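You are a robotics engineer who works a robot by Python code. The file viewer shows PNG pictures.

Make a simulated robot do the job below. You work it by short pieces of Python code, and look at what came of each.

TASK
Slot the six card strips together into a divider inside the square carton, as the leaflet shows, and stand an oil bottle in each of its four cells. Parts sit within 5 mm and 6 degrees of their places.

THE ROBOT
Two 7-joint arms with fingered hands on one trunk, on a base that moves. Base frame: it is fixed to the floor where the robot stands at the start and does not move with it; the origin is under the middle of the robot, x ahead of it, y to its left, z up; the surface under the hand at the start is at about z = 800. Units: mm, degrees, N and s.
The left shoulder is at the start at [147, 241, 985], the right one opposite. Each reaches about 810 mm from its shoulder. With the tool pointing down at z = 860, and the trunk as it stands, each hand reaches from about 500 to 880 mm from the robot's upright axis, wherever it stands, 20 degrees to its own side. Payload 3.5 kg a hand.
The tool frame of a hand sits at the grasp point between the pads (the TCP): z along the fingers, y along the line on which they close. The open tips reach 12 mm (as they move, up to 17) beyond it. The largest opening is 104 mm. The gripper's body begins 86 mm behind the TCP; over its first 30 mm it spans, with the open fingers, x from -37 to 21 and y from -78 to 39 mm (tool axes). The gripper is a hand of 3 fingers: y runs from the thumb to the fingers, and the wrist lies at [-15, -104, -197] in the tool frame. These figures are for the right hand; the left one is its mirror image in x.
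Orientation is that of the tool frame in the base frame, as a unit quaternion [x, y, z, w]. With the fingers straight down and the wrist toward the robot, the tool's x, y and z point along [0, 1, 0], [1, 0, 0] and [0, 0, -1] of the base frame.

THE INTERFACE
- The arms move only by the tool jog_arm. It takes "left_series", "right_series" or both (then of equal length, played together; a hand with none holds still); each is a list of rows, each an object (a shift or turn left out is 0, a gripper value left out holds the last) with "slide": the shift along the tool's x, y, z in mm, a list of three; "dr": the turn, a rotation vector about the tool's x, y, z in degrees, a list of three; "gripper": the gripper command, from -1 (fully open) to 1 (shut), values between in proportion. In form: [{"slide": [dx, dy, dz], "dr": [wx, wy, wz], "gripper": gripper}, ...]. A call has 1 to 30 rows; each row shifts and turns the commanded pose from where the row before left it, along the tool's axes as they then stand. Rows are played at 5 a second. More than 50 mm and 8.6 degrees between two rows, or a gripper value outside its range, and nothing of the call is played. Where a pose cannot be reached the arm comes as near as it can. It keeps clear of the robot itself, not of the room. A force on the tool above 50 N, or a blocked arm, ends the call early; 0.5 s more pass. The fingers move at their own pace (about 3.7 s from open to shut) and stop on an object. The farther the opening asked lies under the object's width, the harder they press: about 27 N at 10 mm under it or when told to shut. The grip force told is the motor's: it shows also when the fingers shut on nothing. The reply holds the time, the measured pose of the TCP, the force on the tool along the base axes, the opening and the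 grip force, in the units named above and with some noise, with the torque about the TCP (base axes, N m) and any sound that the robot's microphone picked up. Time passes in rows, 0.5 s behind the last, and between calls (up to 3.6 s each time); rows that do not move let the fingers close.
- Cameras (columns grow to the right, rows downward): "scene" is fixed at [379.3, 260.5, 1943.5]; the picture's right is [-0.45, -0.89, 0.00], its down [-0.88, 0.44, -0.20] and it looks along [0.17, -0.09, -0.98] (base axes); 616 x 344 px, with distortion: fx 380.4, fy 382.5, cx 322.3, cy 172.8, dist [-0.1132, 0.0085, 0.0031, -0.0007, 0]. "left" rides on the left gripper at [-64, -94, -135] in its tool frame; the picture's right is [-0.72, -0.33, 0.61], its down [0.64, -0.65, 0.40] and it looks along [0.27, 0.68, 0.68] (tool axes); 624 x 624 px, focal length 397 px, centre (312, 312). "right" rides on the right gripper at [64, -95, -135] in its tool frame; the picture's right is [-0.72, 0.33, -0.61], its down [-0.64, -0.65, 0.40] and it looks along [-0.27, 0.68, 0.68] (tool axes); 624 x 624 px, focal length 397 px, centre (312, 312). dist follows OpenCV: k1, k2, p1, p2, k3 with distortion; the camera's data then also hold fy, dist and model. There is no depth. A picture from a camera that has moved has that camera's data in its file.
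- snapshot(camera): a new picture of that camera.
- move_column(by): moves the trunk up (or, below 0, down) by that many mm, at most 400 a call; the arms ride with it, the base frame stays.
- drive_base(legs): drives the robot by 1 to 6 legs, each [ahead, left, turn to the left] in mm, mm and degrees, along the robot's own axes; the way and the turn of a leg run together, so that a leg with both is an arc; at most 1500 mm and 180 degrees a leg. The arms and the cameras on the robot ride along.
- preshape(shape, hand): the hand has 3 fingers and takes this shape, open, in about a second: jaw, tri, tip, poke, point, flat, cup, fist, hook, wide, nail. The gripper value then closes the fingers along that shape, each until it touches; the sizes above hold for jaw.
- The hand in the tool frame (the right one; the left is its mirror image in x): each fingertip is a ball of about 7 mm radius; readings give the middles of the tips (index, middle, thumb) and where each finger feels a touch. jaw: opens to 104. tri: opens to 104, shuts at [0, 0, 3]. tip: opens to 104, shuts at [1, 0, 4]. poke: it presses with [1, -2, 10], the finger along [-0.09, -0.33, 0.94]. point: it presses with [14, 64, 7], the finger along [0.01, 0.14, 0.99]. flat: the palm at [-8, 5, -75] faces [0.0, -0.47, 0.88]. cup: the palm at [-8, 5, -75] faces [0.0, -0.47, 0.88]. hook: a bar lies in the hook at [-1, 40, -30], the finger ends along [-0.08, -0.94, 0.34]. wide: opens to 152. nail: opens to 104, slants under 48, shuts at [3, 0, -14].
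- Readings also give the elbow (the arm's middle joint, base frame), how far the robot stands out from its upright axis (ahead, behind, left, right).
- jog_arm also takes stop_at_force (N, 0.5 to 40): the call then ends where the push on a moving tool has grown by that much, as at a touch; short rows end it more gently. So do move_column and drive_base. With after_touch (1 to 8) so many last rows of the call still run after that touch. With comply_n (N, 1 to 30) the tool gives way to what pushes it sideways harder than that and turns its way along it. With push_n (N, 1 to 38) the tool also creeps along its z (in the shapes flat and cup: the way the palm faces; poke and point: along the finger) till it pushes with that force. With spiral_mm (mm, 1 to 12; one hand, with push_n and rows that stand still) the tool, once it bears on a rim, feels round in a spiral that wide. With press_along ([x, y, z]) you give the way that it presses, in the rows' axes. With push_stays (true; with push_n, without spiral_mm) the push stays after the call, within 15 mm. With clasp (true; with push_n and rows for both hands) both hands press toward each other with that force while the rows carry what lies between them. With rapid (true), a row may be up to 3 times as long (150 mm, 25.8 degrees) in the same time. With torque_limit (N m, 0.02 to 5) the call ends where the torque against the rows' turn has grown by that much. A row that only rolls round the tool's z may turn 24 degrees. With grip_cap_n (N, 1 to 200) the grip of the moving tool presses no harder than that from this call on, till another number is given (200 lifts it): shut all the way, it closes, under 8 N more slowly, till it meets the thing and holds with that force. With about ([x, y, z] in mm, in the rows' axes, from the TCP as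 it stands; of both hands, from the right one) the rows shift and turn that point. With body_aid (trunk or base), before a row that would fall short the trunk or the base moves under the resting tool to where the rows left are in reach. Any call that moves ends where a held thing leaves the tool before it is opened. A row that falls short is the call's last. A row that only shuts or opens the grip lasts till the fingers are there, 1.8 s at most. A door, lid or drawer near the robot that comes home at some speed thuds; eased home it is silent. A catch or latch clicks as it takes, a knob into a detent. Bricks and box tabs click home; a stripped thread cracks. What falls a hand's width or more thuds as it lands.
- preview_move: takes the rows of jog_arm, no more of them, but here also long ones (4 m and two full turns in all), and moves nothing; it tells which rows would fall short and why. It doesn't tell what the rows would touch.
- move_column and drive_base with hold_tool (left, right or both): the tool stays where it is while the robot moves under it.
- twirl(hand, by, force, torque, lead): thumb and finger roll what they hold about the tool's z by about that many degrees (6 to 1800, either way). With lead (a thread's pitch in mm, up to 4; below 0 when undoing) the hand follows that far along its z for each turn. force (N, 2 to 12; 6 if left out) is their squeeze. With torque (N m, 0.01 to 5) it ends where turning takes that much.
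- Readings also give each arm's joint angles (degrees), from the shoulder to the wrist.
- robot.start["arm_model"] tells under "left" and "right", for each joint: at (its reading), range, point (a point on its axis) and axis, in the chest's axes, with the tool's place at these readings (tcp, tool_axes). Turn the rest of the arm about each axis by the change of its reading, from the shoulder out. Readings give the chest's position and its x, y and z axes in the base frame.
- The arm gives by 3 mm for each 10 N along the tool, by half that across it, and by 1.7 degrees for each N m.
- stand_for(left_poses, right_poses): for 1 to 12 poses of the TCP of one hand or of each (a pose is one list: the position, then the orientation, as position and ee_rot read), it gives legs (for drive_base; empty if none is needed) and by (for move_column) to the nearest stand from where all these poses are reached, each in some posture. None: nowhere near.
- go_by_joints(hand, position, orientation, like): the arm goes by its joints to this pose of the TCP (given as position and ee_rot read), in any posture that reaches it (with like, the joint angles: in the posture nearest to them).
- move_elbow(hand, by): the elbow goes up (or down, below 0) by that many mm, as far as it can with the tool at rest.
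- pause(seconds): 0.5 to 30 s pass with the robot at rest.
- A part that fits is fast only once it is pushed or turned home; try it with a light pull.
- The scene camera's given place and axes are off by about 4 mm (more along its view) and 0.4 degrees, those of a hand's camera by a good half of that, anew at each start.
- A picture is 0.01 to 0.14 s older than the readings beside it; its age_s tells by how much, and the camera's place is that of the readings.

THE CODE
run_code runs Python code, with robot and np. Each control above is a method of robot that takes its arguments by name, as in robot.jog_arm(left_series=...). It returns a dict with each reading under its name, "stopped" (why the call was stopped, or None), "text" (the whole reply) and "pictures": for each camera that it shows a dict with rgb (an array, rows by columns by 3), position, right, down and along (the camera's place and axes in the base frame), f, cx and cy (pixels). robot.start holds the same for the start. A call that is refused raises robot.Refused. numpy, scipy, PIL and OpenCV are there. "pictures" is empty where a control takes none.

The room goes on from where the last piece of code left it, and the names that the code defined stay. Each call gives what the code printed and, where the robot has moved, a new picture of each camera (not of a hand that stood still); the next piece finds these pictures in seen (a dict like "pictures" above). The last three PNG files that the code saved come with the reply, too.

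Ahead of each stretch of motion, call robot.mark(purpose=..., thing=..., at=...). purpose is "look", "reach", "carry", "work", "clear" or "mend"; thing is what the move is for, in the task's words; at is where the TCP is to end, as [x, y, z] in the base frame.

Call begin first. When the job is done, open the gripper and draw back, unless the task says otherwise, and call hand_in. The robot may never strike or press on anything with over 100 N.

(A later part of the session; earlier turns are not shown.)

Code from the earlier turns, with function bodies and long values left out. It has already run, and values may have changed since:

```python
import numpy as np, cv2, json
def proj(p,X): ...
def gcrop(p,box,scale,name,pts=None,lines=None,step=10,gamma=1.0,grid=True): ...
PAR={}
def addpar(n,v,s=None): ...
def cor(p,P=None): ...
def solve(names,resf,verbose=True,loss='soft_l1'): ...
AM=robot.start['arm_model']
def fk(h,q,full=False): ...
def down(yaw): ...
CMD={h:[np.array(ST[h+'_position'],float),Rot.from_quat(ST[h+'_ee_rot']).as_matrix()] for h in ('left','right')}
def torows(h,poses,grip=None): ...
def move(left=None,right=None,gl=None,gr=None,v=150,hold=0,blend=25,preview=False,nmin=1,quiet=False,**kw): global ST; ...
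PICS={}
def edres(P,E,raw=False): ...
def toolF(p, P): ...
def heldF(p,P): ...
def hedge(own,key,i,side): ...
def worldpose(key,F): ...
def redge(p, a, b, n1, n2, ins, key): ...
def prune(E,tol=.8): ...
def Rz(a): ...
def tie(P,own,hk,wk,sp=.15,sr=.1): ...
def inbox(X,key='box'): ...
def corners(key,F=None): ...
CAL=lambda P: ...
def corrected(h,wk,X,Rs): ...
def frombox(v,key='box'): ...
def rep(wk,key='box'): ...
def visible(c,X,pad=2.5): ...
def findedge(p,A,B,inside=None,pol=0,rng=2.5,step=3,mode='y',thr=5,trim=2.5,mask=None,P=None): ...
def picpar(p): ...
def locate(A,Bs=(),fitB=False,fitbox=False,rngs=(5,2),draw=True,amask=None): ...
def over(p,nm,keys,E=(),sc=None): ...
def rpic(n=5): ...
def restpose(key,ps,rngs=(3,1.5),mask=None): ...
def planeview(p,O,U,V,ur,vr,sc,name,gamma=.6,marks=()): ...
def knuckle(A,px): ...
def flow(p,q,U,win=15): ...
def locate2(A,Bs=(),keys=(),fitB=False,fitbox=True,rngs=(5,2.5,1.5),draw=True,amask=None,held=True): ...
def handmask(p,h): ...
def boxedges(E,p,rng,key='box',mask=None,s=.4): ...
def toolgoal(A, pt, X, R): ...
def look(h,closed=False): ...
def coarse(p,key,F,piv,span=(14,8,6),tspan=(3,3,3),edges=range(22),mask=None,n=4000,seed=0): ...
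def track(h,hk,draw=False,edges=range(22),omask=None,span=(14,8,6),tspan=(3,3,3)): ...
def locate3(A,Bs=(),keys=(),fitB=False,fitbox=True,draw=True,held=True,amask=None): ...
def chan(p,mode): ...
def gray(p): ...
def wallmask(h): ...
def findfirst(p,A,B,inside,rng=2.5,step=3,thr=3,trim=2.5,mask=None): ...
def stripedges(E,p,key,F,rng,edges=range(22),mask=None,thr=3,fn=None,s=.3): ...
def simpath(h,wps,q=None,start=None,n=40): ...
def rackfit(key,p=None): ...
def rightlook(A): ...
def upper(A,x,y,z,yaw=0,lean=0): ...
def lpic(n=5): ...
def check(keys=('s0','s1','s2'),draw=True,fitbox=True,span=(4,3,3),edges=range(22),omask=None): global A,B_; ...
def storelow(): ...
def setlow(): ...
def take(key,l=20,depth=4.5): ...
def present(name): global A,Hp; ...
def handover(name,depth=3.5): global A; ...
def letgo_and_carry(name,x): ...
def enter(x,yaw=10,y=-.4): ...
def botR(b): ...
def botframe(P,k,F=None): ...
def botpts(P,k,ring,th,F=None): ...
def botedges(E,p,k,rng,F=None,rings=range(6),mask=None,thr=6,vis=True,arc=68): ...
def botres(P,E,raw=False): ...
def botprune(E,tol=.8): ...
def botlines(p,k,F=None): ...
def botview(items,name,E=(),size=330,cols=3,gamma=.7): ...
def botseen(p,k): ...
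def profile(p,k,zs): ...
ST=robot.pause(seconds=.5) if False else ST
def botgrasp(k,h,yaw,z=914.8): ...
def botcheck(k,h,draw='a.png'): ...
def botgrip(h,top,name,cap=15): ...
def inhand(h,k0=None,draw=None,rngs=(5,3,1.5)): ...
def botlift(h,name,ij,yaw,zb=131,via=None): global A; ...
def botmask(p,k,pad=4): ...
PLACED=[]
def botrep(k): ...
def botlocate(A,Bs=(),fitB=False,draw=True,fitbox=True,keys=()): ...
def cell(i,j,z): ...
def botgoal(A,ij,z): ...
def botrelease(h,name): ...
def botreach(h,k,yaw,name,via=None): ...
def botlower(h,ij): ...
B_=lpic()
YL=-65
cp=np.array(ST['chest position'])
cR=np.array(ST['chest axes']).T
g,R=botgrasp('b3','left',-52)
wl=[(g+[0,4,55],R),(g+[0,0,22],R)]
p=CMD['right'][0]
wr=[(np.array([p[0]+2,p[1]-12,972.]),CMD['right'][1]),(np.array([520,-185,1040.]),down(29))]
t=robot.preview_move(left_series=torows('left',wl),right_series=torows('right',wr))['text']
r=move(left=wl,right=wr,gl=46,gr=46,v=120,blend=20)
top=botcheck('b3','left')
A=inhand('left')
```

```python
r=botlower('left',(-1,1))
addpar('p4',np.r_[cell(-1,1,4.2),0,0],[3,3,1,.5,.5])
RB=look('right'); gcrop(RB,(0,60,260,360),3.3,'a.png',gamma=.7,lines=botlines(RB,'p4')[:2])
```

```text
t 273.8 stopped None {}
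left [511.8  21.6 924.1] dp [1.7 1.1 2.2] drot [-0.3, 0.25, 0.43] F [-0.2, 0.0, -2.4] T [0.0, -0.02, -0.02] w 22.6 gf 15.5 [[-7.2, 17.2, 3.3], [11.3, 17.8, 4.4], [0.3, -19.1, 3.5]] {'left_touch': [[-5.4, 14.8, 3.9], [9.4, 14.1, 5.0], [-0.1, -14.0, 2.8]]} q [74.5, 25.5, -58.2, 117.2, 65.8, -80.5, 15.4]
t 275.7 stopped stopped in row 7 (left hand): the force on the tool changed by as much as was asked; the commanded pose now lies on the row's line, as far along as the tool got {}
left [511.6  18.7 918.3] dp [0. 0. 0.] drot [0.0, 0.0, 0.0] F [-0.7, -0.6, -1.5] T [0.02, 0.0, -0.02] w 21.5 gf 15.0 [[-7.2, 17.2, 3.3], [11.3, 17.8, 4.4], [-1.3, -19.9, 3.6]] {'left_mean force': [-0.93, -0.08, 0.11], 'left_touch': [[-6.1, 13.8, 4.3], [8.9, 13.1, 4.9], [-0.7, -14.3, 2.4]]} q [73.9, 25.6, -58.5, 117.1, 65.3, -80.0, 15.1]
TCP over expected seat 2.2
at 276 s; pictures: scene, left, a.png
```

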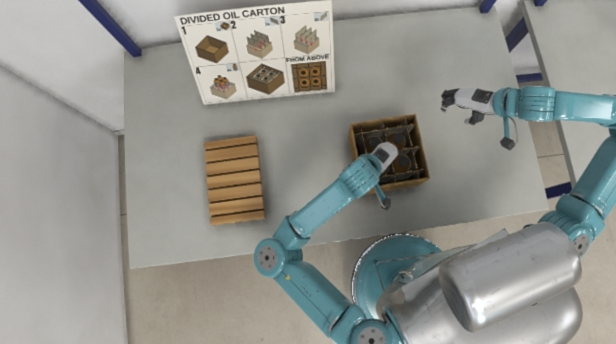

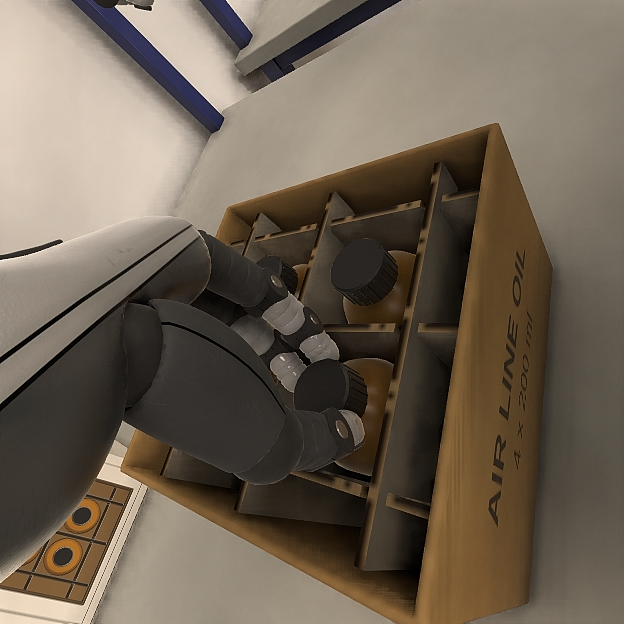

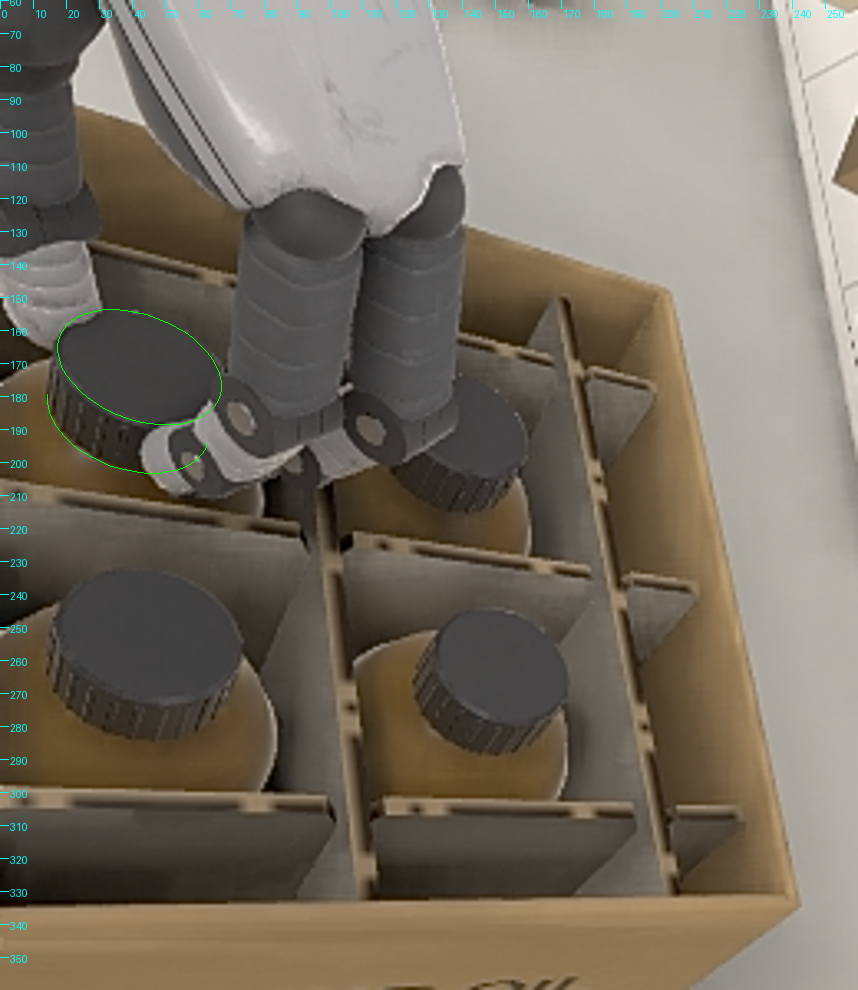

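```python
botrelease('left','fourth oil bottle'); PLACED.append('p4')
p=CMD['left'][0]; wl=[(np.array([p[0]+2,p[1]+12,974.]),CMD['left'][1]),(np.array([535,170,1040.]),down(-68))]
t=robot.preview_move(left_series=torows('left',wl))['text']; assert t.startswith('every'),t
robot.mark(purpose='clear',thing='fourth oil bottle',at=wl[-1][0].tolist())
r=move(left=wl,gl=46,v=120,blend=20)
```

```text
t 276.6 stopped None {}
left [511.6  18.8 918.4] dp [0.  0.1 0.1] drot [-0.09, -0.14, 0.0] F [-0.2, -0.4, -0.4] T [-0.01, -0.03, 0.0] w 27.7 gf 0.1 [[-6.8, 22.0, 4.0], [10.8, 21.4, 4.1], [-0.8, -21.8, 3.1]] {'left_mean force': [-0.26, -0.27, -0.13]} q [73.9, 25.7, -58.5, 117.1, 65.3, -80.0, 15.1]
t 280.5 stopped None {}
left [ 535.5  172.1 1040.1] dp [0.5 2.1 0.1] drot [-0.13, 0.09, 0.01] F [0.0, -0.2, 0.0] T [0.01, 0.02, -0.01] w 44.0 gf 0.0 [[-5.9, 29.5, 3.9], [10.9, 31.0, 4.3], [-0.3, -30.7, 3.6]] {} q [83.0, 42.9, -39.5, 112.1, 93.2, -92.4, -3.9]
at 280 s; pictures: scene, left
```

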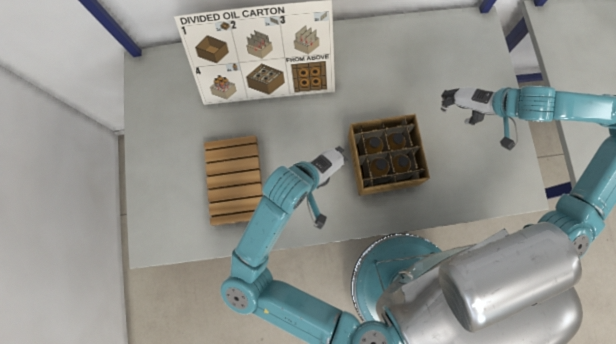

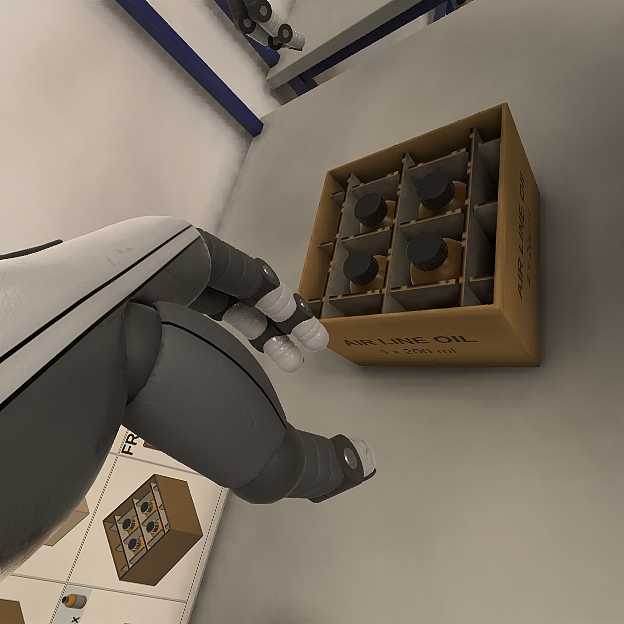

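```python
FL=look('left'); FR=look('right')
for rng in (6,3,1.5):
    E=[]; boxedges(E,FL,rng); boxedges(E,FR,rng); solve([FL['id'],FR['id']],lambda P:edres(P,E),verbose=False)
print(np.round(PAR[FL['id']],2),np.round(PAR[FR['id']],2),np.std(np.concatenate(edres(PAR,E,True))))
setlow()
ks=['s0','s1','s2','u0','u1','u2']
for k in PLACED:
    addpar(k,PAR[k],[3,3,3,.3,.3])
    for rng in (4,2.5,1.5):
        EB=[]
        for p in (FL,FR): botedges(EB,p,k,rng,rings=(0,1),vis=False,thr=3)
        solve([k],lambda P:botres(P,EB),verbose=False)
    botrep(k)
def tops(p):
    c=cor(p); L=[]
    for v in (-65.3,0,65.3):
        for s in (-2,2):
            L.append(proj(c,[frombox([v+s,-89,115.1]),frombox([v+s,89,115.1])])); L.append(proj(c,[frombox([-89,v+s,115.1]),frombox([89,v+s,115.1])]))
    return L+sum([botlines(p,k)[:2] for k in PLACED],[])
for rng in (2.5,1.5):
    E=[]
    for p in (FL,FR):
        m=sum([[cv2.convexHull(np.float32(np.vstack(botlines(p,k)[:2])))[:,0]] for k in PLACED],[])
        for k in ks: stripedges(E,p,k,None,rng,mask=m,thr=3)
    k0={k:PAR[k].copy() for k in ks}
    solve(ks,lambda P:np.concatenate([edres(P,E)]+[(P[k]-k0[k])/[3,3,3,2,2,2] for k in ks]),verbose=False)
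for k in ks: rep(k)
gcrop(FL,(290,90,550,380),3.4,'a.png',lines=tops(FL),gamma=.65); gcrop(FR,(0,80,260,360),3.5,'b.png',lines=tops(FR),gamma=.65); gcrop(FR,(0,80,350,360),2.8,'c.png',gamma=.65,grid=False)
```

```text
[-0.7  1.5 -2.   0.1  0.1  0.1] [ 0.3  1.4 -1.3 -0.1  0.   0.1] 0.1979683008522981
p1 base [32.3, 34.4, 3.8] top [32.4, 34.5, 119.8] tilt 0.08
p2 base [32.7, -32.0, 4.1] top [33.0, -32.1, 120.1] tilt 0.14
p3 base [-33.3, -33.3, 3.6] top [-33.4, -33.3, 119.6] tilt 0.06
p4 base [-32.6, 29.7, 3.8] top [-32.6, 29.6, 119.8] tilt 0.03
s0 angles [0.52, 0.15, -0.24] corners [[-88.8, -1.5, 4.4], [89.1, 0.1, 3.6], [-88.4, -1.8, 115.3], [89.5, -0.1, 114.5]]
s1 angles [0.45, -0.3, -0.41] corners [[-88.5, -67.4, 4.8], [89.4, -66.0, 3.5], [-87.7, -66.8, 115.7], [90.1, -65.4, 114.4]]
s2 angles [0.37, -0.46, -0.11] corners [[-89.1, 63.2, 4.0], [88.8, 64.4, 3.7], [-88.9, 64.1, 114.9], [89.0, 65.3, 114.6]]
u0 angles [0.65, -0.09, 0.88] corners [[-0.3, 86.9, 117.1], [1.7, -90.9, 114.4], [-0.1, 88.6, 6.2], [1.9, -89.2, 3.5]]
u1 angles [0.53, 1.71, 0.2] corners [[65.5, 88.6, 116.8], [67.1, -89.3, 116.2], [62.2, 88.9, 6.0], [63.8, -88.9, 5.4]]
u2 angles [-0.22, -1.07, -1.49] corners [[-63.9, 89.3, 111.3], [-64.6, -88.5, 116.0], [-61.8, 86.4, 0.5], [-62.6, -91.4, 5.1]]
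at 280 s; pictures: a.png, b.png, c.png
```

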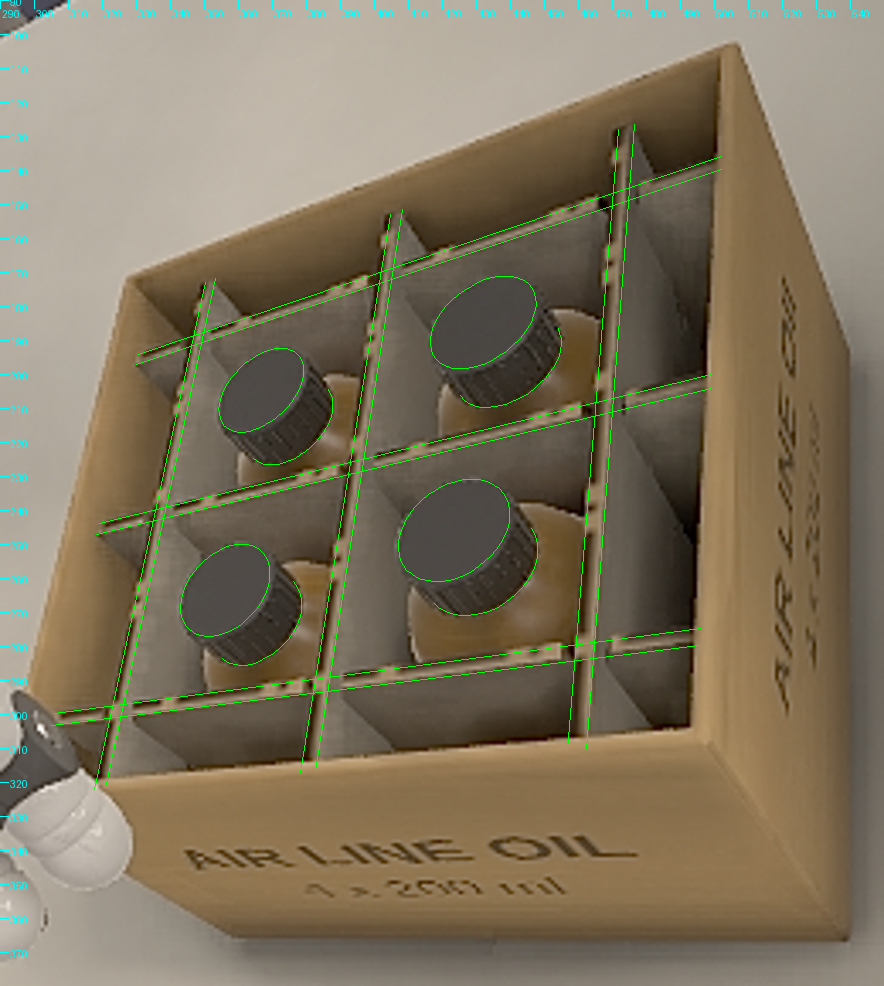

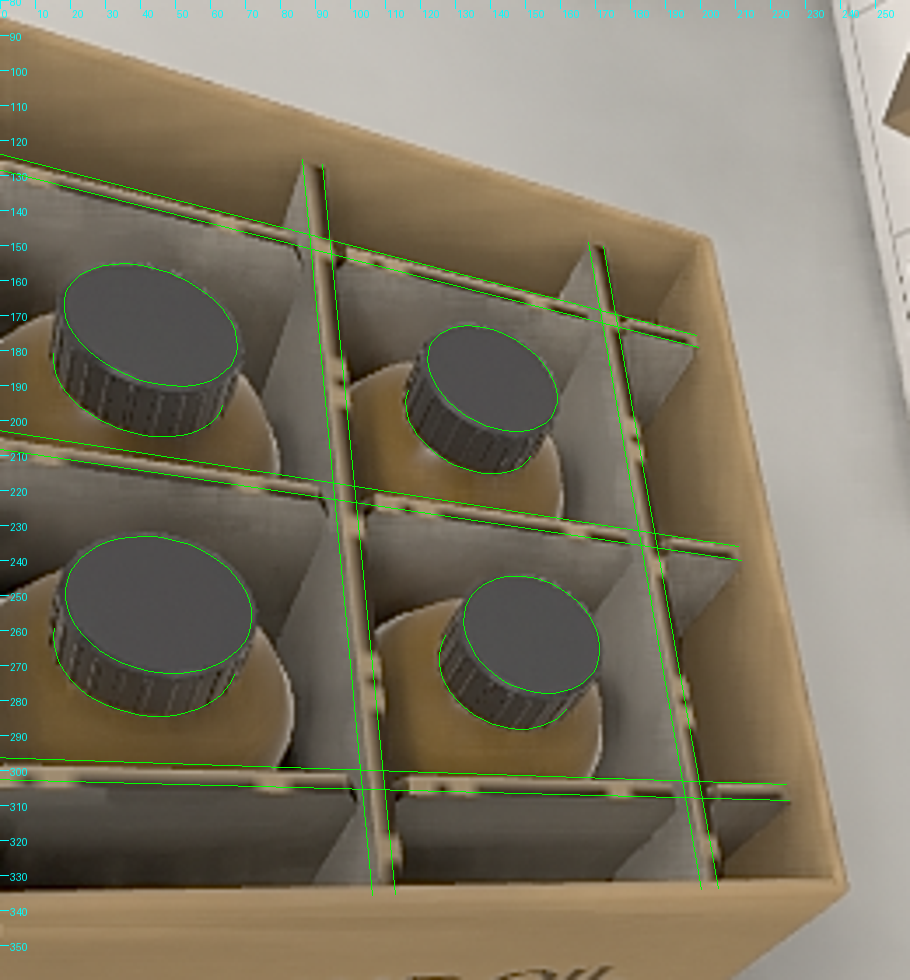

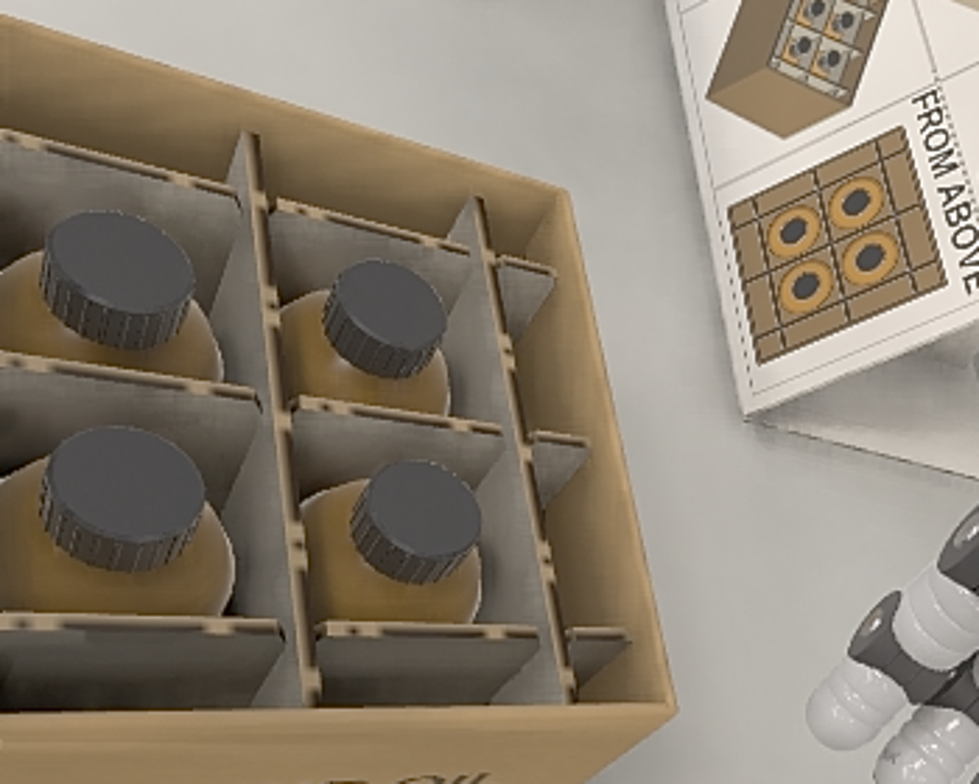

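Request:
hand_in()

```text
Handed in.
```

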